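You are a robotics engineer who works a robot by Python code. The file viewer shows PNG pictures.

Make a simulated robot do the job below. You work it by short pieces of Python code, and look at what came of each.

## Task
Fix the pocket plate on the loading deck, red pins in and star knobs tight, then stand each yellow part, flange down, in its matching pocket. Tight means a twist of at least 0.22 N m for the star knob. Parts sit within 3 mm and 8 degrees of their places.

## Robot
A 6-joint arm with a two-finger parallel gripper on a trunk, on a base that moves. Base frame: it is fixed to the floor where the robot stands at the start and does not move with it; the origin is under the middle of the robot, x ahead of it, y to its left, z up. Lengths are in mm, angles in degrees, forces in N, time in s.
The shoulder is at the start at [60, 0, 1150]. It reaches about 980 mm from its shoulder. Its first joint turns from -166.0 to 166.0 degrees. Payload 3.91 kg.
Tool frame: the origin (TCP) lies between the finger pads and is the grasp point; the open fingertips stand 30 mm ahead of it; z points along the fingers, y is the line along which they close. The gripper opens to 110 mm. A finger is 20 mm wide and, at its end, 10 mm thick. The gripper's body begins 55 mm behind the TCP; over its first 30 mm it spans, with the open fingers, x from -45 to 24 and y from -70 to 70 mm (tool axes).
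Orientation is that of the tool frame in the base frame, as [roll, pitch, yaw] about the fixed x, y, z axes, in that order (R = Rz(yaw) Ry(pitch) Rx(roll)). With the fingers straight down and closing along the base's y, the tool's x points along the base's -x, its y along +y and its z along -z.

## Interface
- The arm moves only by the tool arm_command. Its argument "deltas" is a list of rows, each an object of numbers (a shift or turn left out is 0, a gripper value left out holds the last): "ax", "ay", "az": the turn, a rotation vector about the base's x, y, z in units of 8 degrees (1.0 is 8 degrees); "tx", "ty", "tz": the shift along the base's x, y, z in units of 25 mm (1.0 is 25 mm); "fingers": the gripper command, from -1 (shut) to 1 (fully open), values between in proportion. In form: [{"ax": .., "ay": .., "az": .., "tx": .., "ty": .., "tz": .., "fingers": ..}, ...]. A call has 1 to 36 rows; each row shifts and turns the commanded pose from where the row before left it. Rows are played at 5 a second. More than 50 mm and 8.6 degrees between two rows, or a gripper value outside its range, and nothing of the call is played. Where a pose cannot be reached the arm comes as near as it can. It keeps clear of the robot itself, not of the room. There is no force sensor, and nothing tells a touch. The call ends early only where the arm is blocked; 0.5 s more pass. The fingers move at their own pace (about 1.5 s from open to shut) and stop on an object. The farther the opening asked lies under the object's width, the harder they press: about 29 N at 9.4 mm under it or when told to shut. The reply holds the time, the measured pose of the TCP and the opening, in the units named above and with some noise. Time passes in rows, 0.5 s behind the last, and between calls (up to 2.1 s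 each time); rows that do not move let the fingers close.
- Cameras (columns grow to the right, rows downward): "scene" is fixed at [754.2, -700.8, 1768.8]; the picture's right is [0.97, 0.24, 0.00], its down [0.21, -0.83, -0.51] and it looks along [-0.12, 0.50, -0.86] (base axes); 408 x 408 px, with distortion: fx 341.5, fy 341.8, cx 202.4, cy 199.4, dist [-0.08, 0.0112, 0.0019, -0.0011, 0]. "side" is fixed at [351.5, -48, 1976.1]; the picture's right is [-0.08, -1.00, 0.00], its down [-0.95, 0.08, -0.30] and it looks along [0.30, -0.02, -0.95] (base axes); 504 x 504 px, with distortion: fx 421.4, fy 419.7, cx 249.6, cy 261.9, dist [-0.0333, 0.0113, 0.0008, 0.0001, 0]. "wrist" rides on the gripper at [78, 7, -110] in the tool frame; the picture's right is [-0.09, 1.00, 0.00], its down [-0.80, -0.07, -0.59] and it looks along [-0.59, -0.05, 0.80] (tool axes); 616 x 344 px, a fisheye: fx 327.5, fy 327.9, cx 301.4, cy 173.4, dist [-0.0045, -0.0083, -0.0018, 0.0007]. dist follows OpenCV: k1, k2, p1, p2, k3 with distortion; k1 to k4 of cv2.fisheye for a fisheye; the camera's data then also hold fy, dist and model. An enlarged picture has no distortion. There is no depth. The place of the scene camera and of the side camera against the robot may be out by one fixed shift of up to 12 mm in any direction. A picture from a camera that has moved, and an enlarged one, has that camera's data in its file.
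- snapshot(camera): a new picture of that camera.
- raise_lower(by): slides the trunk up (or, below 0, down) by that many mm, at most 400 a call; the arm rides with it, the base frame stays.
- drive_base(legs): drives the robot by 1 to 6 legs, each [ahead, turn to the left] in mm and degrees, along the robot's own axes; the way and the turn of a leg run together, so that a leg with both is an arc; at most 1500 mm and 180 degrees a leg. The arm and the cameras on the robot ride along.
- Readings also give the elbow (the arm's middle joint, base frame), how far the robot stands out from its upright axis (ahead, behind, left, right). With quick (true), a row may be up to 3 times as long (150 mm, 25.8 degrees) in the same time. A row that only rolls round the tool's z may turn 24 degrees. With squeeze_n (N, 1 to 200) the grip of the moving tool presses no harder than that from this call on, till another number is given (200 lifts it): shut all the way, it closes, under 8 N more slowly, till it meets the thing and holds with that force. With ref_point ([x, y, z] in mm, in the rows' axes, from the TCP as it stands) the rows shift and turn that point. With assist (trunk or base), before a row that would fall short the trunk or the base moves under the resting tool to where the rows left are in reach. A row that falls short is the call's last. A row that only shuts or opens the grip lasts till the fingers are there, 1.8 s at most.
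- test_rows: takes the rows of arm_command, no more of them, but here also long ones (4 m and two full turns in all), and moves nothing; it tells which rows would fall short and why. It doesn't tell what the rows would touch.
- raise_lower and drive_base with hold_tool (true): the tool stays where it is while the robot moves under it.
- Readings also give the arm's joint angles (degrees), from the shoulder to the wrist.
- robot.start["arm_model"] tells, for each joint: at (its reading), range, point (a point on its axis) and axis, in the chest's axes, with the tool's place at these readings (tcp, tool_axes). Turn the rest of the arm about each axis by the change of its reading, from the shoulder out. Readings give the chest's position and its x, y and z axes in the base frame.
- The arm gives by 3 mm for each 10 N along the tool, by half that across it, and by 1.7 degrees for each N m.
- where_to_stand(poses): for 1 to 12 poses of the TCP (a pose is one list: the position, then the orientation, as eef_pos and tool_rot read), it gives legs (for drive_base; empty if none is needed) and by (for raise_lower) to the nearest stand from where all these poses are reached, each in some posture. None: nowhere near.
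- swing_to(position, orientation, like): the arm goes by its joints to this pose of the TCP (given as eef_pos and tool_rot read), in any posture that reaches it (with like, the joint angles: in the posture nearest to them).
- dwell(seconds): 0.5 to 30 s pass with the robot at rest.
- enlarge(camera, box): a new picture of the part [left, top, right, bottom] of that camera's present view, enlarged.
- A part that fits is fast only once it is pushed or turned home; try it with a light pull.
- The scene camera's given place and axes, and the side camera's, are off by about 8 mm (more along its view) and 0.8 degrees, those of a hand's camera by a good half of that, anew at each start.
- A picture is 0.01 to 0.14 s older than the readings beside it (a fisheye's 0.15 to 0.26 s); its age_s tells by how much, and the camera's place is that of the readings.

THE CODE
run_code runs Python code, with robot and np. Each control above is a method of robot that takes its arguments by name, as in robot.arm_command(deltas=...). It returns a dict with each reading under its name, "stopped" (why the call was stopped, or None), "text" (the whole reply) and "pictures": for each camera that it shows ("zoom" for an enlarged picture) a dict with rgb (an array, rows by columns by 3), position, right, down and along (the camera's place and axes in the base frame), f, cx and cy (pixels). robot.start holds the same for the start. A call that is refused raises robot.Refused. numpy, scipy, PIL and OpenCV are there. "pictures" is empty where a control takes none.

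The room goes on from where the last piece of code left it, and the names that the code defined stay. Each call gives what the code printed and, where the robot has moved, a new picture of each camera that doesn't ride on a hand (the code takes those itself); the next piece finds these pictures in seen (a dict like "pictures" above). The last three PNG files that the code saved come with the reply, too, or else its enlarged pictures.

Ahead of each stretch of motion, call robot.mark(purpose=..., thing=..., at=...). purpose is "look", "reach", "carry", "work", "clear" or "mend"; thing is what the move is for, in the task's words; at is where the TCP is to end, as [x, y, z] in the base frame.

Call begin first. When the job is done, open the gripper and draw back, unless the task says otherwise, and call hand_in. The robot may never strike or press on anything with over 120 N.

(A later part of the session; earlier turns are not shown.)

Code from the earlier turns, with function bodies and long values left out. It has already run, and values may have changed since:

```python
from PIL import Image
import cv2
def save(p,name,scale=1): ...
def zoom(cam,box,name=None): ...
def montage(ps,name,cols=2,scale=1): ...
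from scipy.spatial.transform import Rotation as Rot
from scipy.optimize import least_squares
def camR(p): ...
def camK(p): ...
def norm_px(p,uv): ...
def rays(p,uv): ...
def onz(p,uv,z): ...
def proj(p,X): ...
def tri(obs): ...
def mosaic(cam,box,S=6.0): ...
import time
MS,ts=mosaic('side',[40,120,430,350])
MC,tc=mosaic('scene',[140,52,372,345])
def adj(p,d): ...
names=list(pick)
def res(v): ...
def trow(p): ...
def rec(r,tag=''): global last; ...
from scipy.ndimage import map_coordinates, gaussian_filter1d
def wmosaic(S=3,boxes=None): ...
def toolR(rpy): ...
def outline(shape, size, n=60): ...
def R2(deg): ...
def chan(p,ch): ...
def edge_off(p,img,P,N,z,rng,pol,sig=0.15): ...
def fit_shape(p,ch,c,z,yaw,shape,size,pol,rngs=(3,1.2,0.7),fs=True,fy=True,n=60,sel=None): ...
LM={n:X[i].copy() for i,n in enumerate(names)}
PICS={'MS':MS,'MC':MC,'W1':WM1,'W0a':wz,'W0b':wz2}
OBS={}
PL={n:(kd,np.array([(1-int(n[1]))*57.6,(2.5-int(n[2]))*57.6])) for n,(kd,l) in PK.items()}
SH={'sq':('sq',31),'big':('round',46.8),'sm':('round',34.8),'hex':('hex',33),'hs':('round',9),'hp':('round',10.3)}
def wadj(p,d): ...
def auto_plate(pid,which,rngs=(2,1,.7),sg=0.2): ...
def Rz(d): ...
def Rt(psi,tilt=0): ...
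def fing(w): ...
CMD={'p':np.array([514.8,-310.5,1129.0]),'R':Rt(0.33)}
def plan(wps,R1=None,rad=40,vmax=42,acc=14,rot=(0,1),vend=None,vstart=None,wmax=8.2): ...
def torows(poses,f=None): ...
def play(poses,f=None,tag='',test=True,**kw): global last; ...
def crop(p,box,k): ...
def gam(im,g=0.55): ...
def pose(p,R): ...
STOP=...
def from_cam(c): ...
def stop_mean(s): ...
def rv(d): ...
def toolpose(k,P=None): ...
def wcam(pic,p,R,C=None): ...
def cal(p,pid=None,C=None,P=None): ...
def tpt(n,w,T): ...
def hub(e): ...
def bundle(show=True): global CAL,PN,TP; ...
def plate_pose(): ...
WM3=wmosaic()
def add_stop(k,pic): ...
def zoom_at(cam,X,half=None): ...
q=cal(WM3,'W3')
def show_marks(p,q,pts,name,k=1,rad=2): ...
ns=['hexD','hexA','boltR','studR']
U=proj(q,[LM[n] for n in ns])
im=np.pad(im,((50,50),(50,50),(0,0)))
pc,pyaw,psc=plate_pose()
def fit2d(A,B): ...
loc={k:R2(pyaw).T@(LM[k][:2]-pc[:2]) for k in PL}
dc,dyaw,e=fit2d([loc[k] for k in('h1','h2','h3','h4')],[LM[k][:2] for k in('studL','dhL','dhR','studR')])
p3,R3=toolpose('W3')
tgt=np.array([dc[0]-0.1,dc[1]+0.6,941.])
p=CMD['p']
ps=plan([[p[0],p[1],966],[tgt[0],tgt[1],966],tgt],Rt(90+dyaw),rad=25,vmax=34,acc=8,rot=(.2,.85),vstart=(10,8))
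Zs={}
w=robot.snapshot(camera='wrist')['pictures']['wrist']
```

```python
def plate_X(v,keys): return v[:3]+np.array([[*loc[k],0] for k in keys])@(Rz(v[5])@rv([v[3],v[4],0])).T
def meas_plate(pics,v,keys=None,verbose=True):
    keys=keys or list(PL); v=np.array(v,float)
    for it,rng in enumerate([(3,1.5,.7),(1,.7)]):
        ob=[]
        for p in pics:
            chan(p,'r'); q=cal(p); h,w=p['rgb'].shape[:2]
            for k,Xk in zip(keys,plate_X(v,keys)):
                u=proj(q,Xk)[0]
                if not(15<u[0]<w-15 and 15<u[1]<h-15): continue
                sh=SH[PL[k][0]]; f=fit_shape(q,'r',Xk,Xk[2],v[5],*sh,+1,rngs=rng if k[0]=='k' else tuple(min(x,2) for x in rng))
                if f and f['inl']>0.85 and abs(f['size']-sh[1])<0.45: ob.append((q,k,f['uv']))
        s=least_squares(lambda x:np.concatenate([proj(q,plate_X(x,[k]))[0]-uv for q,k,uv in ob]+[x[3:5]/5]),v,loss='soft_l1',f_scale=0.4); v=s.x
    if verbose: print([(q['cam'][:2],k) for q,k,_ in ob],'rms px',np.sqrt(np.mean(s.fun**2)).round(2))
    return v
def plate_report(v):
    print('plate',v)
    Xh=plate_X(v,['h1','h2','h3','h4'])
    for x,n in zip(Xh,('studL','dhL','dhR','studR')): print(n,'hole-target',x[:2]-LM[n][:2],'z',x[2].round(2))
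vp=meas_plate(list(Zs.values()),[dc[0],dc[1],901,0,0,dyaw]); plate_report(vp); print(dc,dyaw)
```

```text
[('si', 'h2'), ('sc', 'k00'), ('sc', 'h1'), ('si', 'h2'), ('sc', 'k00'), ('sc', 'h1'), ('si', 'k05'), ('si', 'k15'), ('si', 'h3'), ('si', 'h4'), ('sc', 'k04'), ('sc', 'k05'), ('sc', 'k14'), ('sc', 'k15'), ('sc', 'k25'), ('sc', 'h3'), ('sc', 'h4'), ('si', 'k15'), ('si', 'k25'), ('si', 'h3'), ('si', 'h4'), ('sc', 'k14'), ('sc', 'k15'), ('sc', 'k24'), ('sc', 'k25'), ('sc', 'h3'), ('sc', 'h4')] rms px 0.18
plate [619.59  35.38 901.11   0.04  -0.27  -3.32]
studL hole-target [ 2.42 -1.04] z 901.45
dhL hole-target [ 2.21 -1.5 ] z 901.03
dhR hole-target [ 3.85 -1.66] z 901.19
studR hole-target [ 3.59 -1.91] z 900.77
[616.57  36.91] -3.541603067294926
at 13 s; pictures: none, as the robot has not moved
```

```python
WM4=wmosaic(); add_stop('W4',WM4); vp4=vp.copy()
tgt=CMD['p']+[dc[0]-vp[0],dc[1]-vp[1],-7.5]
ps=plan([tgt],Rz(dyaw-vp[5])@CMD['R'],vmax=5,acc=5)
r=play(ps,None,'align')
def plate_pics(z):
    return [zoom_at('side',np.r_[LM['dhL'][:2],z]),zoom_at('side',np.r_[(LM['dhR'][:2]+LM['studR'][:2])/2+[0,20],z]),zoom_at('scene',np.r_[LM['studL'][:2],z]),zoom_at('scene',np.r_[(LM['dhR'][:2]+LM['studR'][:2])/2+[0,40],z])]
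Zp=plate_pics(893); vp=meas_plate(Zp,[dc[0],dc[1],893.6,0,0,dyaw]); plate_report(vp)
montage(Zp,'g.png',4,0.8)
```

```text
align 3 rows t 13.7 cmd [613.45  39.04 933.5 ] err [ 2.55 -0.54 -2.  ] [-0.11 -0.19 -0.14] w 13.8 j [-6.7, 141.6, -78.7] 
[('si', 'h2'), ('si', 'k05'), ('si', 'k14'), ('si', 'k15'), ('si', 'k24'), ('si', 'k25'), ('si', 'h3'), ('sc', 'k00'), ('sc', 'k01'), ('sc', 'h1'), ('sc', 'k03'), ('sc', 'k04'), ('sc', 'k05'), ('sc', 'k14'), ('sc', 'k15'), ('sc', 'k24'), ('sc', 'k25'), ('sc', 'h3'), ('sc', 'h4')] rms px 0.22
plate [616.7   35.78 895.11   0.11  -0.15  -3.79]
studL hole-target [ 1.06 -1.11] z 895.59
dhL hole-target [ 0.9  -0.83] z 895.36
dhR hole-target [-0.62 -1.53] z 894.87
studR hole-target [-0.83 -1.05] z 894.64
at 14 s; pictures: scene, side, g.png
```

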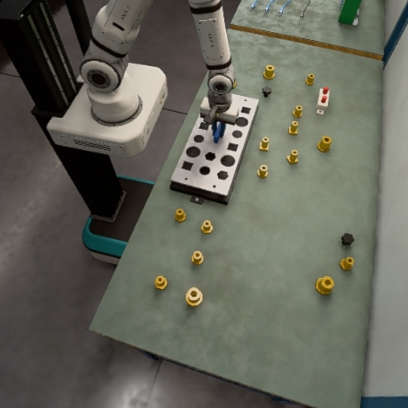

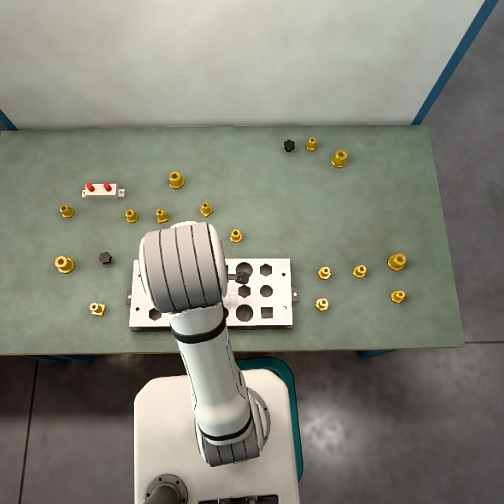

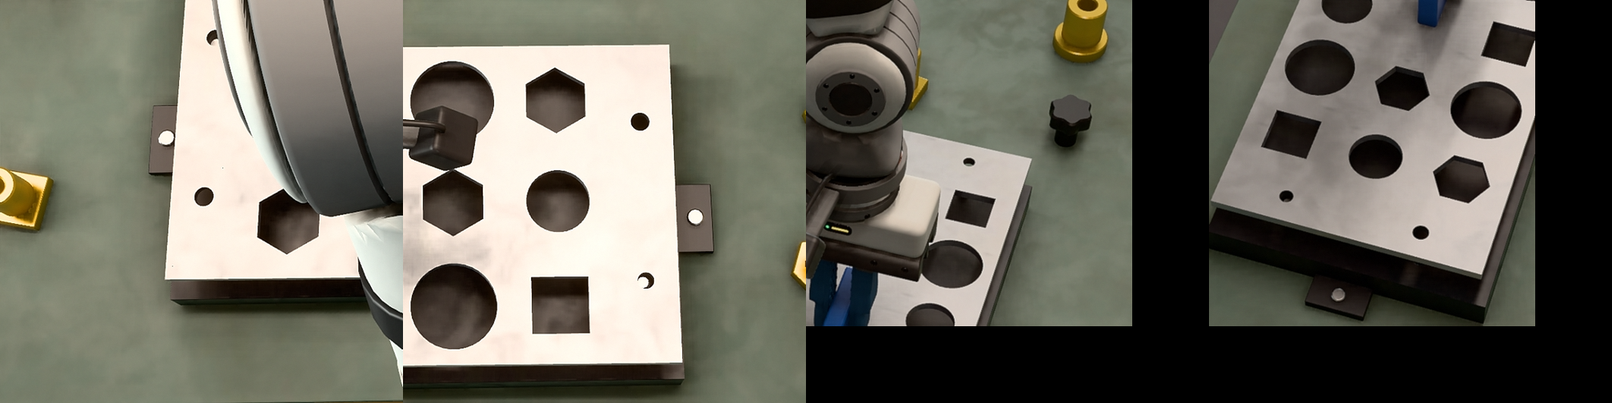

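```python
vp5=vp.copy()
tgt=CMD['p']+[dc[0]-vp[0],dc[1]-vp[1],-2.5]
ps=plan([tgt],Rz(dyaw-vp[5]-0.03)@CMD['R'],vmax=2,acc=2)
r=play(ps,None,'align')
Zp=plate_pics(892); vp=meas_plate(Zp,[dc[0],dc[1],892.6,0,0,dyaw]); plate_report(vp); print(r['joint angles'])
def around(p,X,half=40,k=5,g=1):
    u=proj(cal(p),X)[0].round().astype(int); im=np.pad(p['rgb'],((half,half),(half,half),(0,0)))[u[1]:u[1]+2*half,u[0]:u[0]+2*half]
    return gam(cv2.resize(im,None,fx=k,fy=k,interpolation=cv2.INTER_CUBIC),g)
montage([around(Zp[1],LM['studR']),around(Zp[3],LM['studR']),around(Zp[2],LM['studL']),around(MC,LM['studR'])],'g.png',4)
```

```text
align 2 rows t 14.5 cmd [613.33  40.17 931.  ] err [ 0.97  0.33 -2.2 ] [-0.11 -0.09  0.34] w 13.8 j [-6.9, 141.6, -79.1] 
[('si', 'h2'), ('si', 'k05'), ('si', 'k14'), ('si', 'k15'), ('si', 'k24'), ('si', 'k25'), ('si', 'h3'), ('sc', 'k00'), ('sc', 'h1'), ('sc', 'k03'), ('sc', 'k04'), ('sc', 'k05'), ('sc', 'k14'), ('sc', 'k15'), ('sc', 'k24'), ('sc', 'k25'), ('sc', 'h3'), ('sc', 'h4')] rms px 0.23
plate [616.9   36.93 893.02   0.1   -0.14  -3.42]
studL hole-target [0.04 0.41] z 893.45
dhL hole-target [-0.16  0.1 ] z 893.23
dhR hole-target [ 0.84 -0.17] z 892.8
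studR hole-target [ 0.59 -0.27] z 892.58
[-6.9, 26.8, 0.0, 141.6, -0.5, 11.5, -79.1]
at 15 s; pictures: scene, side, g.png
```

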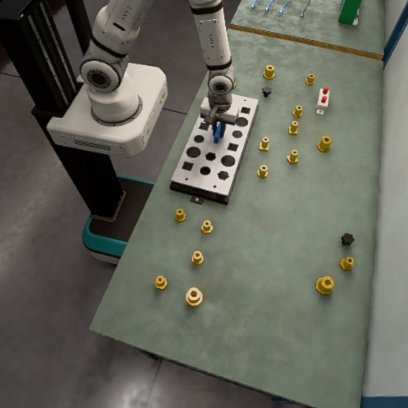

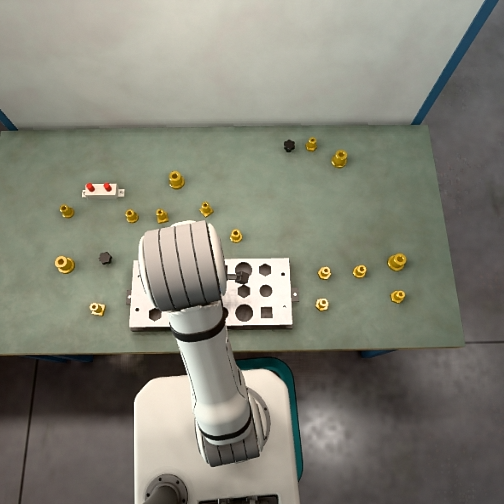

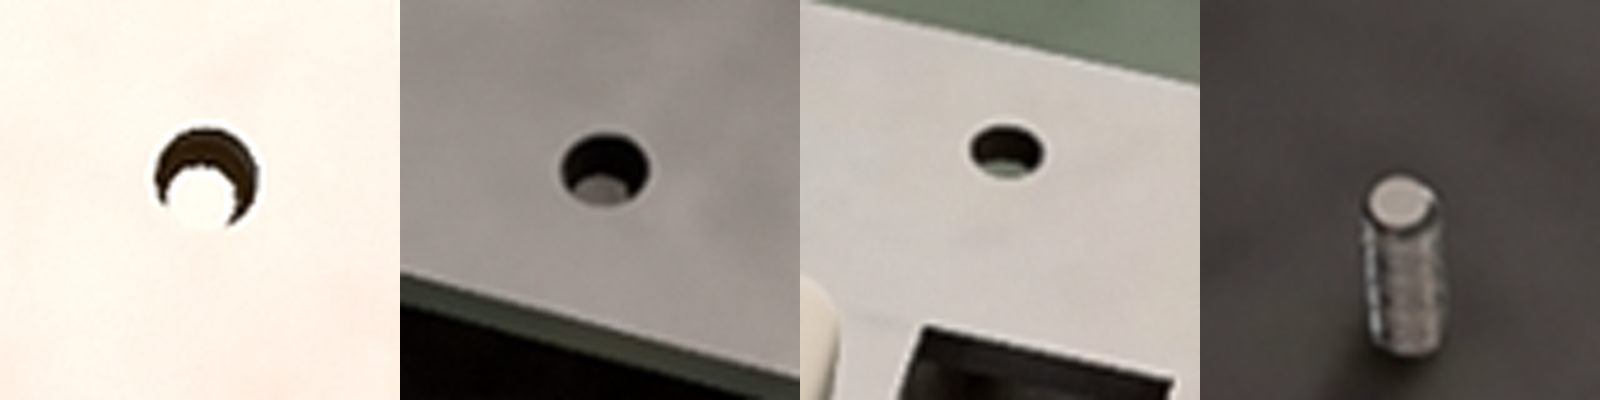

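```python
p=CMD['p']; r=play(plan([p+[-0.3,0,-1.5],p+[-0.3,0,-9]],rad=1,vmax=3,acc=3),None,'enter')
Zp=plate_pics(884); vp=meas_plate(Zp,[dc[0],dc[1],884,0,0,dyaw]); plate_report(vp)
if vp[2]<885.5 and abs(vp[3])<0.4:
    p=CMD['p']; r=play(plan([p+[0,0,-(vp[2]-866.9)-1.0]],vmax=6,acc=3),None,'down')
    Zp=plate_pics(867); vp=meas_plate(Zp,[dc[0],dc[1],867,0,0,dyaw]); plate_report(vp)
montage(Zp,'g.png',4,0.8)
```

```text
enter 4 rows t 15.7 cmd [613.03  40.17 922.  ] err [ 1.47 -0.37 -1.9 ] [-0.11 -0.09  0.14] w 13.8 j [-6.9, 141.5, -78.9] 
[('si', 'k20'), ('si', 'h1'), ('si', 'h2'), ('si', 'k05'), ('si', 'k14'), ('si', 'k15'), ('si', 'k24'), ('si', 'k25'), ('si', 'h3'), ('sc', 'k00'), ('sc', 'k03'), ('sc', 'k04'), ('sc', 'k05'), ('sc', 'k14'), ('sc', 'k15'), ('sc', 'k24'), ('sc', 'k25'), ('sc', 'h3')] rms px 0.23
plate [616.63  36.48 883.72   0.08  -0.17  -3.42]
studL hole-target [-0.24 -0.03] z 884.13
dhL hole-target [-0.44 -0.34] z 883.86
dhR hole-target [ 0.57 -0.61] z 883.59
studR hole-target [ 0.33 -0.72] z 883.32
down 4 rows t 16.8 cmd [613.03  40.17 904.18] err [2.17 0.73 1.82] [-0.2   0.01  0.14] w 13.8 j [-6.9, 141.2, -78.0] 
[('si', 'k20'), ('si', 'h2'), ('si', 'k05'), ('si', 'k14'), ('si', 'k15'), ('si', 'k24'), ('si', 'k25'), ('si', 'h3'), ('sc', 'k00'), ('sc', 'k03'), ('sc', 'k04'), ('sc', 'k05'), ('sc', 'k14'), ('sc', 'k15'), ('sc', 'k24'), ('sc', 'k25'), ('sc', 'h3')] rms px 0.24
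plate [616.28  36.32 868.57  -0.04  -0.05  -3.43]
studL hole-target [-0.54 -0.21] z 868.48
dhL hole-target [-0.74 -0.5 ] z 868.39
dhR hole-target [ 0.19 -0.78] z 868.75
studR hole-target [-0.06 -0.87] z 868.67
at 17 s; pictures: scene, side, g.png
```

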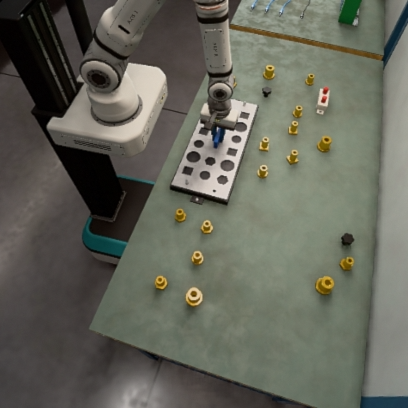

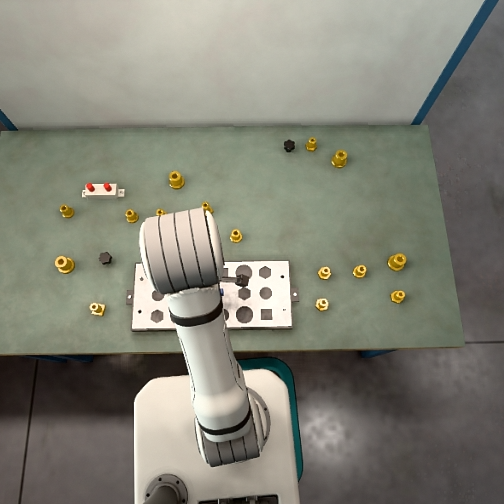

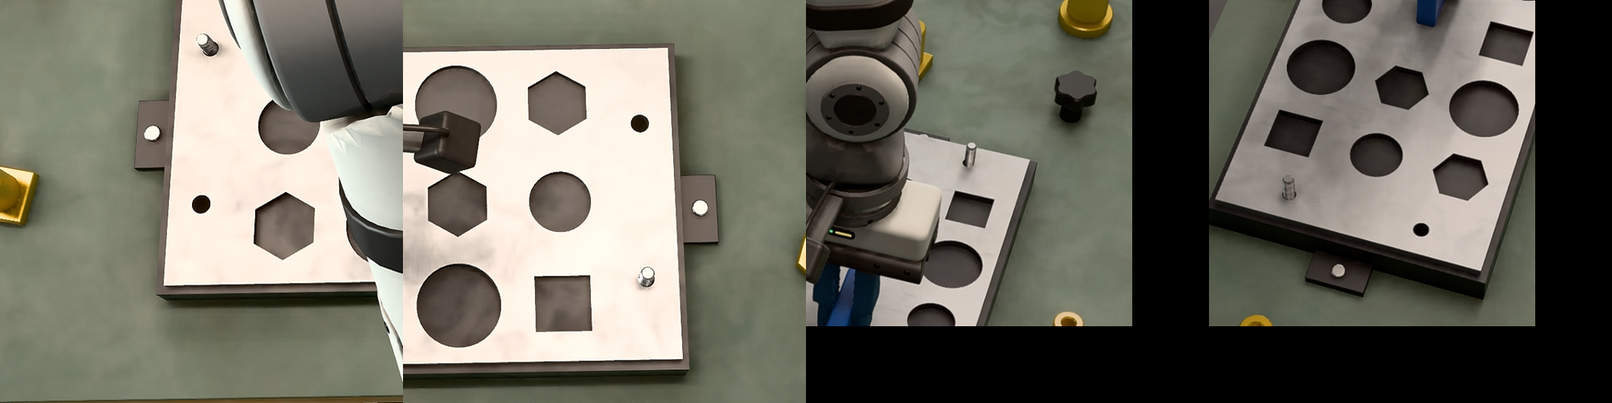

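```python
p=CMD['p']; r=play([(p+[0.3,0.8,0],Rz(-0.08)@CMD['R'])],None,'nudge')
Zp=plate_pics(868); vp=meas_plate(Zp,[dc[0],dc[1],868.5,0,0,dyaw]); plate_report(vp)
montage([around(MS,LM['pin1'],70,4),around(MC,LM['pin1']-[0,0,15],70,4),around(MC,LM['pin2']-[0,0,15],70,4),around(MC,LM['knobL']-[0,0,15],70,4,.5),around(MS,LM['knobL'],70,4,.5),around(MS,LM['knobR'],70,4,.5)],'g.png',3,0.8)
for n in ('pin1','pin2','knobL','knobR','boltH'): print(n,LM[n])
```

```text
nudge 1 rows t 17.1 cmd [613.33  40.97 904.18] err [1.87 0.13 1.82] [-0.1   0.01  0.22] w 13.8 j [-6.9, 141.2, -78.3] 
[('si', 'k20'), ('si', 'h2'), ('si', 'k05'), ('si', 'k14'), ('si', 'k15'), ('si', 'k24'), ('si', 'k25'), ('si', 'h3'), ('sc', 'k00'), ('sc', 'k03'), ('sc', 'k04'), ('sc', 'k05'), ('sc', 'k14'), ('sc', 'k15'), ('sc', 'k24'), ('sc', 'k25'), ('sc', 'h3')] rms px 0.24
plate [616.26  36.38 868.57  -0.04  -0.06  -3.43]
studL hole-target [-0.57 -0.14] z 868.47
dhL hole-target [-0.77 -0.44] z 868.38
dhR hole-target [ 0.17 -0.72] z 868.75
studR hole-target [-0.07 -0.81] z 868.66
pin1 [955.12 368.1  890.52]
pin2 [952.2  319.   890.52]
knobL [740.1  324.25 871.66]
knobR [1059.28 -219.37  871.66]
boltH [950.46 289.04 847.25]
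at 17 s; pictures: scene, side, g.png
```

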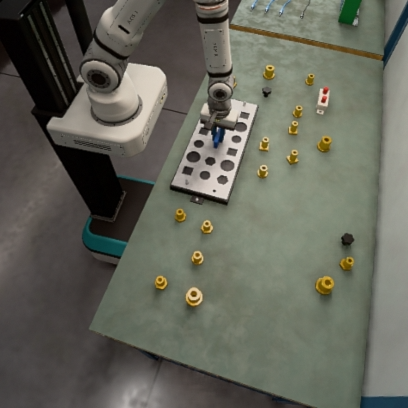

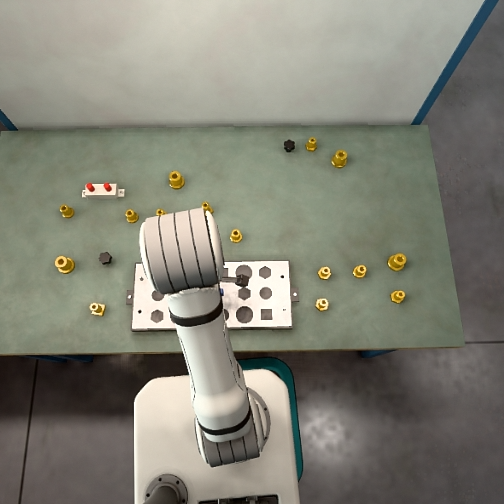

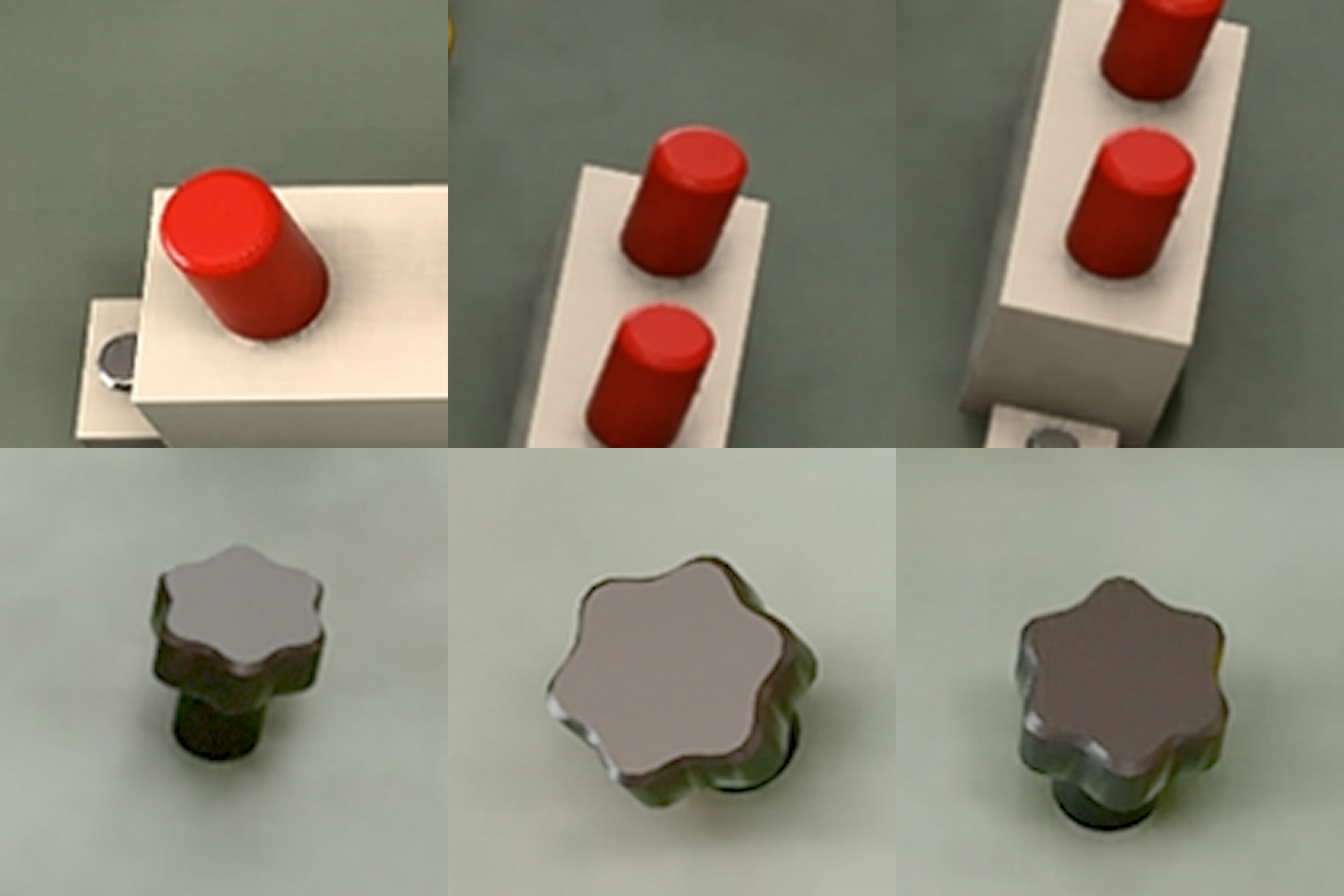

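```python
from scipy.spatial import ConvexHull
def ring(shape,size,yaw):
    if shape=='round': a=np.arange(48)*2*np.pi/48; return np.c_[np.cos(a),np.sin(a)]*size/2
    m={'sq':4,'hex':6}[shape]; a=np.radians(yaw)+np.arange(m)*2*np.pi/m+(np.pi/4 if m==4 else 0)
    return np.c_[np.cos(a),np.sin(a)]*size/2/np.cos(np.pi/m)
def prism(shape,size,yaw,z0,z1,c0=0.7,c1=0.7):
    return np.concatenate([np.c_[ring(shape,s,yaw),np.full(len(ring(shape,s,yaw)),z)] for s,z in((size-2*c0,z0),(size,z0+c0),(size,z1-c1),(size-2*c1,z1))])
def hulls(q,solids):
    out=[]
    for V in solids:
        uv=proj(q,V); h=ConvexHull(uv); out.append((uv[h.vertices],h.equations))
    return out
def sdist(H,U): return np.min([(U@E[:,:2].T+E[:,2]).max(1) for _,E in H],axis=0)
def sil_edges(q,img,solids,rng,step=2.5,bad=None):
    H=hulls(q,solids); P=[];N=[]
    for V,E in H:
        W=np.r_[V,V[:1]]; seg=np.diff(W,axis=0); ln=np.linalg.norm(seg,axis=1); s=np.r_[0,np.cumsum(ln)]; t=np.arange(0,s[-1],step); i=np.searchsorted(s,t,'right')-1
        d=seg[i]/ln[i][:,None]; P.append(W[i]+d*(t-s[i])[:,None]); N.append(np.c_[d[:,1],-d[:,0]])
    P=np.concatenate(P);N=np.concatenate(N); ok=(sdist(H,P)>-0.05)&(sdist(H,P+N*3)>2.2); P,N=P[ok],N[ok]
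    s=np.arange(-rng-3,rng+3,0.2); Q=P[:,None]+N[:,None]*s[None,:,None]
    prof=map_coordinates(img,[Q[...,1].ravel(),Q[...,0].ravel()],order=1,cval=np.nan).reshape(len(P),-1)
    g=-gaussian_filter1d(prof,3,axis=1,order=1); g[:,np.abs(s)>rng]=0; nan=np.isnan(g).any(1); g=np.nan_to_num(g); st=g.max(1); k=g.argmax(1)
    w=np.clip(g-0.5*st[:,None],0,None)*(np.abs(s[None]-s[k][:,None])<2); off=(w*s).sum(1)/np.maximum(w.sum(1),1e-9)
    U=P+N*off[:,None]; ok=(~nan)&(st>0.25*np.percentile(st,60))
    if bad is not None:
        O=U+N*4; ok&=map_coordinates(bad,[O[:,1],O[:,0]],order=0,cval=1)<0.5
    return U[ok]
def fit_sil(views,model,x0,sig=None,rngs=(6,3,2),step=2.5):
    # views: (camera, image[, bad mask]); model(x) -> list of convex solids
    x=np.array(x0,float); x0=x.copy()
    for rng in rngs:
        E=[sil_edges(v[0],v[1],model(x),rng*v[0].get('k',1),step*v[0].get('k',1),v[2] if len(v)>2 else None) for v in views]
        def res(y):
            S=model(y); r=[sdist(hulls(v[0],S),U)/v[0].get('k',1) for v,U in zip(views,E) if len(U)]
            if sig is not None: r.append((y-x0)/np.array(sig)*0.5)
            return np.concatenate(r)
        s=least_squares(res,x,loss='cauchy',f_scale=max(.5,rng/4),diff_step=None,max_nfev=25); x=s.x
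    return x,float(np.median(np.abs(s.fun))*1.48),[len(U) for U in E]
def ychan(p):
    if '_yn' not in p:
        I=p['rgb'].astype(np.float32); p['_yn']=np.minimum(I[...,0]-I[...,2],110)*1.0+0.25*(I[...,0]-I[...,1])
    return p['_yn']
KIND={n:('big' if n[:3]=='big' else 'sm' if n[:2]=='sm' else 'sq' if n[:2]=='sq' else 'hex') for n in names if n[:2] in('bi','sm','sq','he')}
DIM={'big':[44.,8,33,42.],'sm':[32.,7,23,37.],'sq':[28.,8,21,44.],'hex':[30.,8,21,38.]}
FS={'big':'round','sm':'round','sq':'sq','hex':'hex'}
def part_solids(kd,x,y,z,yaw,dim=None):
    F,hf,D,Hh=DIM[kd] if dim is None else dim
    return [prism(FS[kd],F,yaw,0,hf)+[x,y,z],prism('round',D,0,hf-1,Hh,0.01,.8)+[x,y,z]]
qS,qC=cal(MS),cal(MC); V=[(qS,ychan(MS)),(qC,ychan(MC))]
PART={}; t0=time.time()
for n,kd in KIND.items():
    x,y,zt=LM[n]; best=None
    for y0 in ([0] if FS[kd]=='round' else np.arange(0,90 if kd=='sq' else 60,15)):
        H=[hulls(v[0],part_solids(kd,x,y,841,y0)) for v in V]
        sc=0
        for v,h in zip(V,H):
            c=proj(v[0],[[x,y,850]])[0].astype(int); yy,xx=np.mgrid[c[1]-70:c[1]+70:2,c[0]-70:c[0]+70:2]; m=sdist(h,np.c_[xx.ravel(),yy.ravel()])<0
            sc+=(m!=(v[1][yy,xx].ravel()>50)).sum()
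        if best is None or sc<best[0]: best=(sc,y0)
    xs,rms,cnt=fit_sil(V,lambda v:part_solids(kd,*v[:4],dim=v[4:]),[x,y,841,best[1]]+DIM[kd],sig=[3,3,3,30,3,2,3,3])
    PART[n]=xs; print(n,xs,round(rms,2),cnt,'top',(xs[2]+xs[7]).round(1),LM[n])
print(time.time()-t0)
```

```text
bigL1 [734.69 440.15 841.62   0.    45.36   9.85  33.4   41.57] 0.22 [145, 110] top 883.2 [734.6  440.14 882.4 ]
smL1 [898.13 444.07 841.67   0.    33.3    7.91  23.22  35.8 ] 0.27 [108, 86] top 877.5 [897.92 443.5  876.96]
sqA [602.27 345.69 840.98  75.4   29.65  10.63  21.8   43.81] 0.29 [121, 99] top 884.8 [602.18 345.27 884.47]
smL2 [867.46 256.09 841.59  -0.    33.37   8.05  23.36  35.87] 0.23 [102, 90] top 877.5 [867.16 255.47 876.95]
sqB [860.1  168.95 840.63   9.38  29.15  10.99  21.44  44.21] 0.2 [112, 104] top 884.8 [859.94 168.35 884.48]
bigL2 [972.35 124.93 841.64  -0.    45.6    9.27  33.59  41.27] 0.18 [133, 123] top 882.9 [972.51 124.41 882.4 ]
sqC [871.68  40.57 841.03  34.44  29.26  10.84  21.4   44.17] 0.19 [111, 110] top 885.2 [871.73  40.28 884.48]
sqD [771.76  70.77 840.84   2.39  29.53  10.49  21.56  44.02] 0.17 [108, 102] top 884.9 [771.43  70.34 884.47]
smL3 [783.44 -39.46 846.97  -0.    34.2    1.4   23.86  30.1 ] 0.24 [96, 90] top 877.1 [783.58 -39.72 876.95]
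hexA [ 655.62 -275.31  841.04   16.75   31.64    9.96   21.79   37.49] 0.21 [101, 100] top 878.5 [ 655.85 -275.42  878.52]
hexB [ 569.02 -257.48  841.1    37.97   31.79    9.9    21.44   37.91] 0.24 [102, 100] top 879.0 [ 569.09 -257.44  878.51]
smR [ 652.48 -373.18  845.95    0.     33.88    2.12   23.86   30.56] 0.32 [99, 97] top 876.5 [ 652.42 -373.07  876.96]
bigR1 [ 671.1  -480.29  841.65   -0.     45.34    9.78   33.62   41.12] 0.32 [139, 137] top 882.8 [ 671.36 -480.42  882.41]
hexC [ 574.19 -465.39  840.79    4.49   31.54   10.27   21.97   37.29] 0.18 [109, 100] top 878.1 [ 574.26 -465.42  878.51]
hexD [1064.56 -289.68  840.88    9.93   31.33   10.56   21.74   37.83] 0.13 [104, 111] top 878.7 [1064.34 -289.65  878.5 ]
bigR2 [1007.01 -367.37  841.56   -0.     45.57    9.24   33.73   40.98] 0.2 [132, 146] top 882.5 [1006.8  -367.5   882.41]
13.82685136795044
at 17 s; pictures: none, as the robot has not moved
```

```python
ZT=841.0
DIM={'big':[45.4,10.,33.5,41.8],'sm':[33.4,8.3,23.3,36.3],'sq':[29.4,10.5,21.5,43.9],'hex':[31.6,10.1,21.7,37.6]}
for n,kd in KIND.items():
    xs,rms,cnt=fit_sil(V,lambda v:part_solids(kd,v[0],v[1],ZT,v[2]),[*LM[n][:2],PART[n][3]],sig=[3,3,30]); PART[n]=xs; print(n,xs,round(rms,2))
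def rchan(p):
    if '_rn' not in p: I=p['rgb'].astype(np.float32); p['_rn']=(I[...,0]-I[...,1])/(I[...,0]+I[...,1]+20)*255
    return p['_rn']
PIN={}
for n in('pin1','pin2'):
    xs,rms,cnt=fit_sil([(qS,rchan(MS)),(qC,rchan(MC))],lambda v:[prism('round',v[4],0,v[2],v[3],.3,1.5)+[v[0],v[1],0]],[*LM[n][:2],868,891,18],sig=[3,3,5,5,3]); PIN[n]=xs; print(n,xs,rms)
print('holder',[tri(((qS,a),(qC,b))) for a,b in [((278.5,462),(1108,244.5)),((463,460),(1083,343)),((469,393),(1147,353)),((285,394),(1166,255))]])
def star(R0,A,yaw,n=120):
    a=np.arange(n)*2*np.pi/n; r=R0+A*np.cos(6*(a-np.radians(yaw))); return np.c_[r*np.cos(a),r*np.sin(a)]
def ortho(p,q,c,z,half=30,res=0.15):
    g=np.arange(-half,half,res); yy,xx=np.meshgrid(-g,-g)  # up = +x, left = +y
    uv=proj(q,np.c_[c[0]+xx.ravel(),c[1]+yy.ravel(),np.full(xx.size,z)]).astype(np.float32)
    return cv2.remap(p['rgb'],uv[:,0].reshape(xx.shape),uv[:,1].reshape(xx.shape),cv2.INTER_CUBIC)
def cross(im):
    im=im.copy(); c=im.shape[0]//2; im[c,::4]=(255,0,0); im[::4,c]=(255,0,0); return im
montage([cross(gam(ortho(p,q,LM[n],LM[n][2]),.5)) for n in('knobL','knobR') for p,q in((MS,qS),(MC,qC))],'g.png',4)
```

```text
bigL1 [734.84 440.41   0.  ] 0.34
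smL1 [898.29 444.31   0.  ] 0.52
sqA [602.18 345.62  75.43] 0.38
smL2 [867.6  256.29  -0.  ] 0.4
sqB [860.06 168.89   9.39] 0.25
bigL2 [972.47 125.07  -0.  ] 0.35
sqC [871.75  40.63  34.42] 0.22
sqD [771.72  70.73   2.45] 0.28
smL3 [783.67 -39.37  -0.  ] 0.37
hexA [ 655.62 -275.32   16.79] 0.2
hexB [ 569.   -257.46   37.94] 0.31
smR [ 652.52 -373.18    0.  ] 0.3
bigR1 [ 671.15 -480.36   -0.  ] 0.39
hexC [ 574.18 -465.37    4.42] 0.2
hexD [1064.61 -289.66    9.83] 0.2
bigR2 [1007.08 -367.36   -0.  ] 0.33
pin1 [955.14 368.43 870.16 893.02  17.17] 0.3670920262604545
pin2 [952.17 318.97 870.15 893.04  17.06] 0.4405468548847057
holder [(array([938.64, 388.56, 868.14]), [0.27, 0.27]), (array([931.35, 299.63, 868.49]), [1.02, 1.02]), (array([967.61, 297.48, 870.18]), [0.32, 0.32]), (array([973.98, 386.2 , 869.62]), [0.12, 0.12])]
at 17 s; pictures: g.png
```

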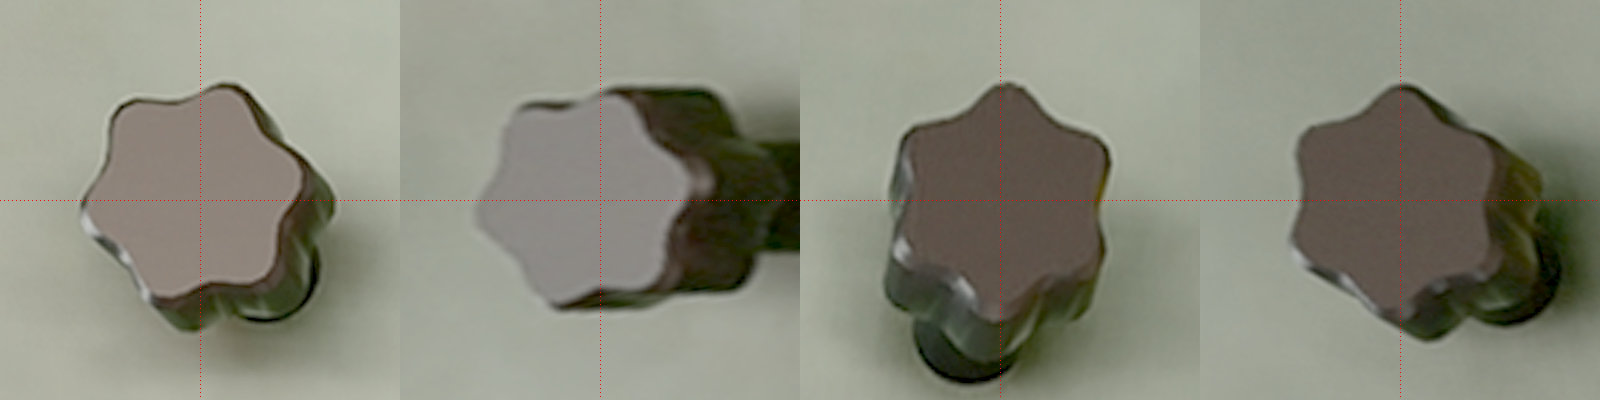

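```python
VP=vp.copy(); VP[3:5]=0
FILLED={}; ONTABLE=dict(PART)
def body_mask(p):
    h,w=p['rgb'].shape[:2]; m=np.zeros((h,w),np.uint8)
    cv2.fillPoly(m,[np.array([(225,900),(232,835),(258,745),(285,672),(800,680),(1200,638),(1560,600),(1610,680),(1630,780),(1615,810),(1660,900)])],1); return m
def occl(p,yellow=False):
    I=cv2.GaussianBlur(p['rgb'],(0,0),1).astype(np.float32)
    m=((I[...,2]-I[...,0])>0.22*I[...,2]+4).astype(np.uint8)
    if yellow: m|=((I[...,0]-I[...,2])>0.42*I[...,0]+8).astype(np.uint8)
    m=cv2.morphologyEx(m,cv2.MORPH_OPEN,np.ones((3,3),np.uint8))
    if p['cam']=='wrist': m|=body_mask(p)
    return cv2.dilate(m,np.ones((5,5),np.uint8)).astype(np.float32)
def plate_edges(q,p,v,rng,bad,skip=()):
    img=chan(p,'r'); Ps=[];Ns=[];ks=[]
    for k in PL:
        if k in skip or k in('h1','h4') and v[2]>860: continue
        P,N=outline(*SH[PL[k][0]],48 if k[0]=='k' else 20); Ps.append(P+loc[k]); Ns.append(N); ks+=[k]*len(P)
    P,N=outline('rect',(178.85,417.1),240); Ps.append(P); Ns.append(-N); ks+=['o']*len(P)
    P=np.concatenate(Ps)@R2(v[5]).T+v[:2]; N=np.concatenate(Ns)@R2(v[5]).T; ks=np.array(ks)
    ok=np.ones(len(P),bool)
    for s in(-rng-.6,0,rng+.6):
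        X=np.c_[P+N*s,np.full(len(P),v[2])]; u=proj(q,X); ok&=map_coordinates(bad,[u[:,1],u[:,0]],order=0,cval=1)<0.5
    ok&=np.linalg.norm(X-q['position'],axis=1)<(330 if p['cam']=='wrist' else 1e4)
    P,N,ks=P[ok],N[ok],ks[ok]
    if len(P)<5: return None
    off,st=edge_off(q,img,P,N,v[2],rng,+1); ok=st>0.3*np.percentile(st,60)
    P,N,ks,off=P[ok],N[ok],ks[ok],off[ok]
    return proj(q,np.c_[P+N*off[:,None],np.full(len(P),v[2])]),P,N,ks
def localize(pic,v=None,parts=None,extra=(),p0=None,rngs=(4,2,1,.6),verbose=True):
    m,Rm=stop_mean(dict(p=pic['eef'],R=toolR(pic['rot']),cam=pic)); x=np.zeros(6)
    if p0 is not None: x[:3]=p0-m
    cam=lambda x:wcam(pic,m+x[:3],rv(x[3:])@Rm)
    bad=occl(pic); bady=occl(pic,True); h,w=bad.shape; objs=[]
    for n,xs in (ONTABLE if parts is None else parts).items():
        u=proj(cam(x),[[xs[0],xs[1],860]])[0]; d=np.linalg.norm([xs[0],xs[1],860]-cam(x)['position'])
        if 0<u[0]<w and 0<u[1]<h and d<450 and not bad[int(u[1]),int(u[0])]: objs.append((n,part_solids(KIND[n],xs[0],xs[1],ZT,xs[2]),ychan(pic),d/pic['f']))
    for n,S,img in extra: objs.append((n,S,img,np.linalg.norm(S[0].mean(0)-cam(x)['position'])/pic['f']))
    for rng in rngs:
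        q=cam(x); pe=plate_edges(q,pic,v,rng,bady,skip=FILLED) if v is not None else None
        E=[sil_edges(q,img,S,rng/s,2/s,bad) for n,S,img,s in objs]
        def res(x):
            q=cam(x); r=[x[:3]/3*.1,x[3:]/0.15*.25]
            if pe: r.append(((onz(q,pe[0],v[2])[:,:2]-pe[1])*pe[2]).sum(1))
            for (n,S,img,s),U in zip(objs,E):
                if len(U)>5: r.append(sdist(hulls(q,S),U)*s*0.5)
            return np.concatenate(r)
        s=least_squares(res,x,loss='cauchy',f_scale=max(.15,rng/4),max_nfev=20); x=s.x
    p,R=m+x[:3],rv(x[3:])@Rm; pic['pose']=(p,R)
    if verbose: print('loc',p,'-reading',x,'rms',(np.median(np.abs(s.fun))*1.48).round(2),'plate pts',pe and len(pe[0]),[(o[0],len(U)) for o,U in zip(objs,E)])
    return p,R
vp0=np.r_[pc,0,0,pyaw]
for k,v in(('W1',vp0),('W2',vp0),('W3',vp0+[.17,.05,0,0,0,0]),('W4',vp4),('W4',None)):
    t0=time.time(); p,R=localize(PICS[k],v); print(k,'true-cmd',p-STOP[k].get('cmd',[p])[0],'bundle',toolpose(k)[0],round(time.time()-t0,1))
```

```text
loc [ 512.66 -311.05 1127.19] -reading [-2.58 -0.25 -1.3   0.1   0.01  0.03] rms 0.04 plate pts None [('hexA', 62), ('hexB', 58), ('smR', 61), ('hexC', 62)]
W1 true-cmd [0. 0. 0.] bundle [ 513.71 -311.22 1127.9 ] 1.4
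loc [ 852.03 -306.61  986.61] -reading [ 0.7  -0.32  0.37  0.01  0.07  0.09] rms 0.05 plate pts 349 [('hexA', 67), ('hexB', 71), ('hexD', 69), ('bigR2', 85)]
W2 true-cmd [0. 0. 0.] bundle [ 852.07 -306.54  986.7 ] 1.1
loc [ 842.91 -306.22  883.57] -reading [ 0.17  0.77  0.17 -0.03  0.01 -0.03] rms 0.06 plate pts 257 [('hexA', 72), ('hexD', 62), ('bigR2', 55)]
W3 true-cmd [ 0.01  1.1  -0.51] bundle [ 842.86 -306.24  883.54] 1.0
loc [619.17  36.76 938.42] -reading [ 1.84 -0.78  0.61 -0.14 -0.31 -0.05] rms 0.15 plate pts 257 [('bigL2', 89), ('sqC', 81), ('sqD', 78), ('smL3', 67)]
W4 true-cmd [ 2.7  -0.75 -2.58] bundle [617.34  37.54 937.81] 2.3
loc [619.8   36.12 940.65] -reading [ 2.47 -1.41  2.84  0.    0.11  0.05] rms 0.06 plate pts None [('bigL2', 91), ('sqC', 81), ('sqD', 78), ('smL3', 67)]
W4 true-cmd [ 3.33 -1.38 -0.35] bundle [617.34  37.54 937.81] 1.0
at 17 s; pictures: none, as the robot has not moved
```

```python
def hold(): return (CMD['p'].copy(),CMD['R'].copy())
OFF=[]
def look(v='plate',extra=(),name=None,parts=None):
    pic=wmosaic(); pic['cmd']=hold()
    p,R=localize(pic,VP if isinstance(v,str) else v,extra=extra,parts=parts)
    d=p-CMD['p']; dr=np.degrees(Rot.from_matrix(R@CMD['R'].T).as_rotvec()); print('true-cmd',d,dr); OFF.append((CMD['p'].copy(),CMD['R'].copy(),d,dr,last['grip_width']))
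    if name: Image.fromarray(pic['rgb']).resize((1232,580),Image.LANCZOS).save(name)
    return pic,p,R
def pin_solid(n): x=PIN[n]; return [prism('round',x[4],0,x[2],x[3],.3,1.5)+[x[0],x[1],0]]
p=CMD['p']; tgt=np.array([PIN['pin1'][0],PIN['pin1'][1],946.])
robot.mark(purpose='clear',thing='pocket plate',at=[p[0].round(),p[1].round(),950])
play([hold()],{0:fing(34)},'open')
robot.mark(purpose='reach',thing='red pin',at=[tgt[0].round(),tgt[1].round(),904])
r=play(plan([[p[0],p[1],975],[tgt[0],tgt[1],975],tgt],Rt(0),rad=30,rot=(45,-12)),None,'to pin1')
pic=wmosaic(); save(pic,'w.png',2/3)
pT,RT=localize(pic,None,extra=[(n,pin_solid(n),rchan(pic)) for n in PIN],rngs=(6,3,1.5,.7)); print(pT-CMD['p'])
```

```text
open 1 rows t 17.9 cmd [613.33  40.97 904.18] err [ 1.17  0.83 -1.88] [-0.1   0.01  0.22] w 34.1 j [-7.1, 141.1, -78.2] 
to pin1 17 rows t 21.8 cmd [955.14 368.43 946.  ] err [ 1.76  1.17 -2.3 ] [0.1 0.1 0.1] w 34.1 j [-28.6, 31.3, 28.8] 
loc [956.7  362.66 944.4 ] -reading [-0.15 -6.28  1.17  0.01  0.01  0.1 ] rms 0.1 plate pts None [('sqB', 49), ('bigL2', 91), ('pin1', 34), ('pin2', 35)]
[ 1.56 -5.77 -1.6 ]
at 22 s; pictures: scene, side, w.png
```

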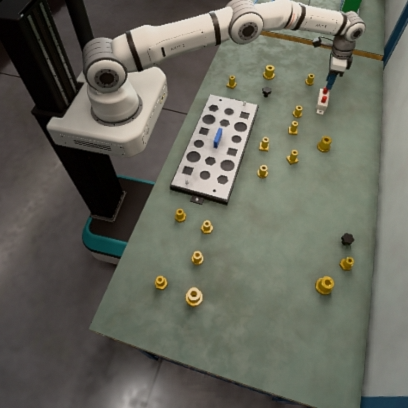

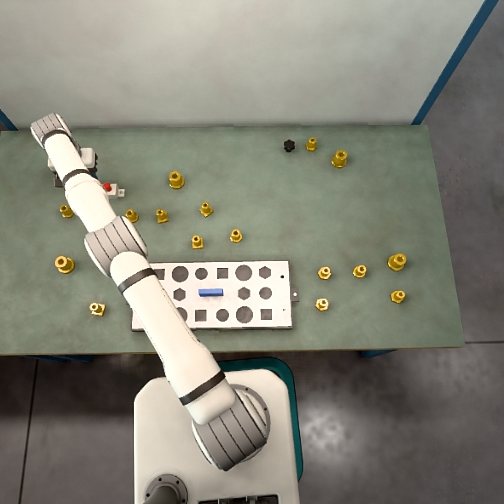

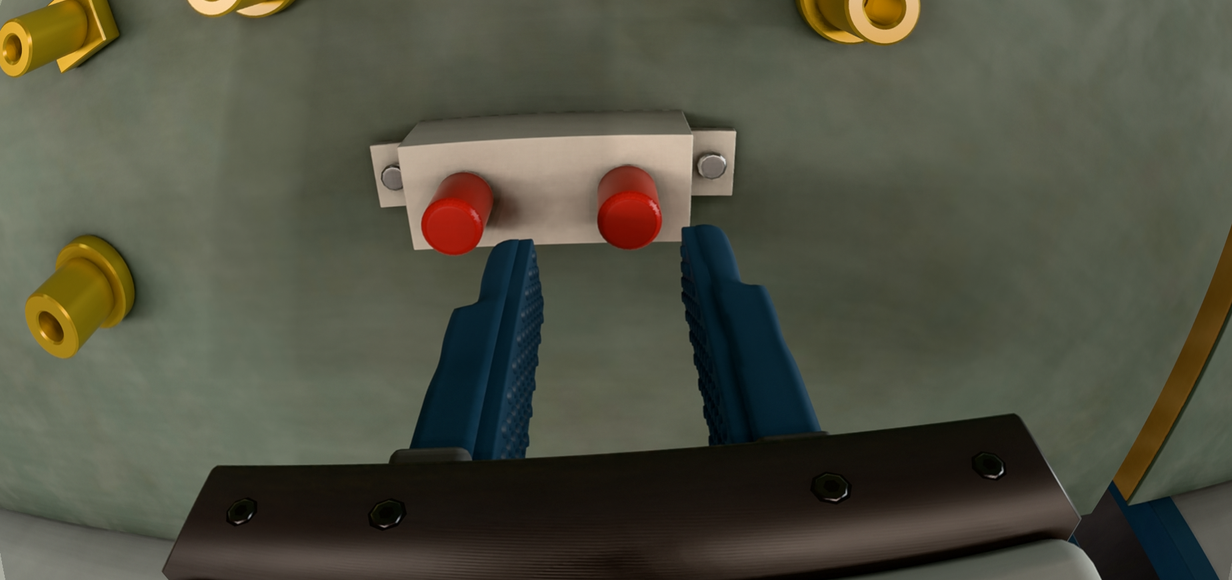

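```python
add_stop('W5',pic)
def pseudo(k,ns,sg=0.7,pose=None):
    q=wcam(PICS[k],*(pose or PICS[k]['pose']))
    for n in ns: OBS[k,n]=(proj(q,LM[n])[0],sg)
for n in PIN: LM[n]=np.array([PIN[n][0],PIN[n][1],PIN[n][3]])
for n in PIN: OBS['MS',n]=(proj(qS,LM[n])[0],0.5); OBS['MC',n]=(proj(qC,LM[n])[0],0.5)
pseudo('W5',['sqB','bigL2','pin1','pin2']); pseudo('W4',['bigL2','sqC','sqD','smL3'])
# edge-fitted part tops replace the hand-picked ones in the fixed views
for n,kd in KIND.items():
    for pid,q,pp in(('MS',qS,MS),('MC',qC,MC)):
        xs,rms,cnt=fit_sil([(q,ychan(pp))],lambda v:part_solids(kd,v[0],v[1],ZT,PART[n][2]),PART[n][:2],rngs=(3,2))
        OBS[pid,n]=(proj(q,[[xs[0],xs[1],ZT+DIM[kd][3]]])[0],0.4)
    LM[n]=np.r_[PART[n][:2],ZT+DIM[kd][3]]
for k in('W1','W2','W3','W4','W5'):
    ns=[n for (p,n) in OBS if p==k and n in KIND]
    if k=='W1': 
        ns=['hexA','hexB','smR','hexC']
        for n in('sqB','sqD','smL2'): OBS.pop(('W1',n),None)
    pseudo(k,ns,0.6)
bundle()
for k in STOP: 
    p,R=toolpose(k); print(k,p,'eef',STOP[k]['p']-p,'cam',from_cam(STOP[k]['cam'])[0]-p,'cmd',STOP[k].get('cmd',[p])[0]-p)
print(plate_pose())
```

```text
side [-0.03  6.88 -1.33 -0.12  0.11  0.22] [0.95 0.79 1.02 0.03 0.05 0.04]
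scene [-3.26  0.94 -4.9  -0.73 -0.11  0.38] [0.72 0.59 0.99 0.03 0.04 0.04]
wrist [ 1.58 -2.76  0.17 -0.3   0.3  -0.28] [0.27 0.13 0.51 0.04 0.06 0.05]
W0 [ 0.25 -0.34 -0.07 -0.02 -0.1  -0.11]
W1 [-2.91 -0.2  -0.43  0.03  0.16  0.04]
W2 [ 1.33  0.07 -0.04  0.02  0.1   0.09]
W3 [ 0.67  1.11 -0.81  0.    0.01 -0.04]
W4 [ 0.95  0.41  1.14 -0.03 -0.09  0.07]
W5 [-0.28 -1.09  0.24 -0.11  0.    0.02]
TP [  9.73   1.02  30.1   23.52  45.95 -64.51  25.21  22.69  54.83 -55.67]
tool res [0.45 0.51 0.73 1.28 0.16 0.44 0.23 0.45 0.17 0.17 0.8  0.68 0.36 1.97 1.61 0.36 0.89 0.5  0.32 0.7  0.89]
MS 54 med 0.16 worst pFR 1.04
MC 54 med 0.13 worst knobL 1.07
W1 19 med 0.39 worst studR 2.14
W0a 8 med 0.81 worst smL1 1.26
W2 16 med 0.11 worst dFR 1.02
W3 8 med 0.27 worst boltR 1.01
W5 4 med 0.21 worst bigL2 0.37
W4 4 med 0.42 worst sqD 0.66
h1 [ 894.2  -117.01  845.41] [0.29 0.3  0.57]
h4 [ 792.72 -497.57  845.41] [0.37 0.39 0.57]
dhL [581.71 232.87 861.19] [0.39 0.43 0.59]
dhR [ 648.53 -155.16  861.19] [0.29 0.3  0.59]
studL [671.28 227.31 884.95] [0.43 0.45 0.62]
studR [ 559.03 -149.86  884.96] [0.34 0.34 0.62]
W0 [ 281.39 -312.01 1129.6 ] eef [-0.49  0.71 -0.4 ] cam [-0.01 -0.04  0.55] cmd [0. 0. 0.]
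W1 [ 512.33 -310.99 1128.05] eef [ 2.97 -0.21  0.85] cam [2.85 0.6  0.02] cmd [0. 0. 0.]
W2 [ 852.66 -306.22  986.2 ] eef [-1.36  0.12  0.1 ] cam [-1.31 -0.27 -0.03] cmd [0. 0. 0.]
W3 [ 843.41 -305.88  882.59] eef [-0.91  0.28  0.91] cam [-0.43 -2.5   0.71] cmd [-0.51 -1.43  1.49]
W4 [618.29  37.95 938.95] eef [-1.89  0.75 -0.95] cam [-0.01 -1.57 -1.33] cmd [-1.82 -0.44  2.05]
W5 [956.57 367.85 943.48] eef [0.33 1.75 0.22] cam [ 0.23  0.44 -0.71] cmd [-1.44  0.58  2.52]
(array([ 843.44, -307.26,  845.41]), np.float64(-1.7426677840744662), np.float64(1.0057500497594398))
at 22 s; pictures: none, as the robot has not moved
```

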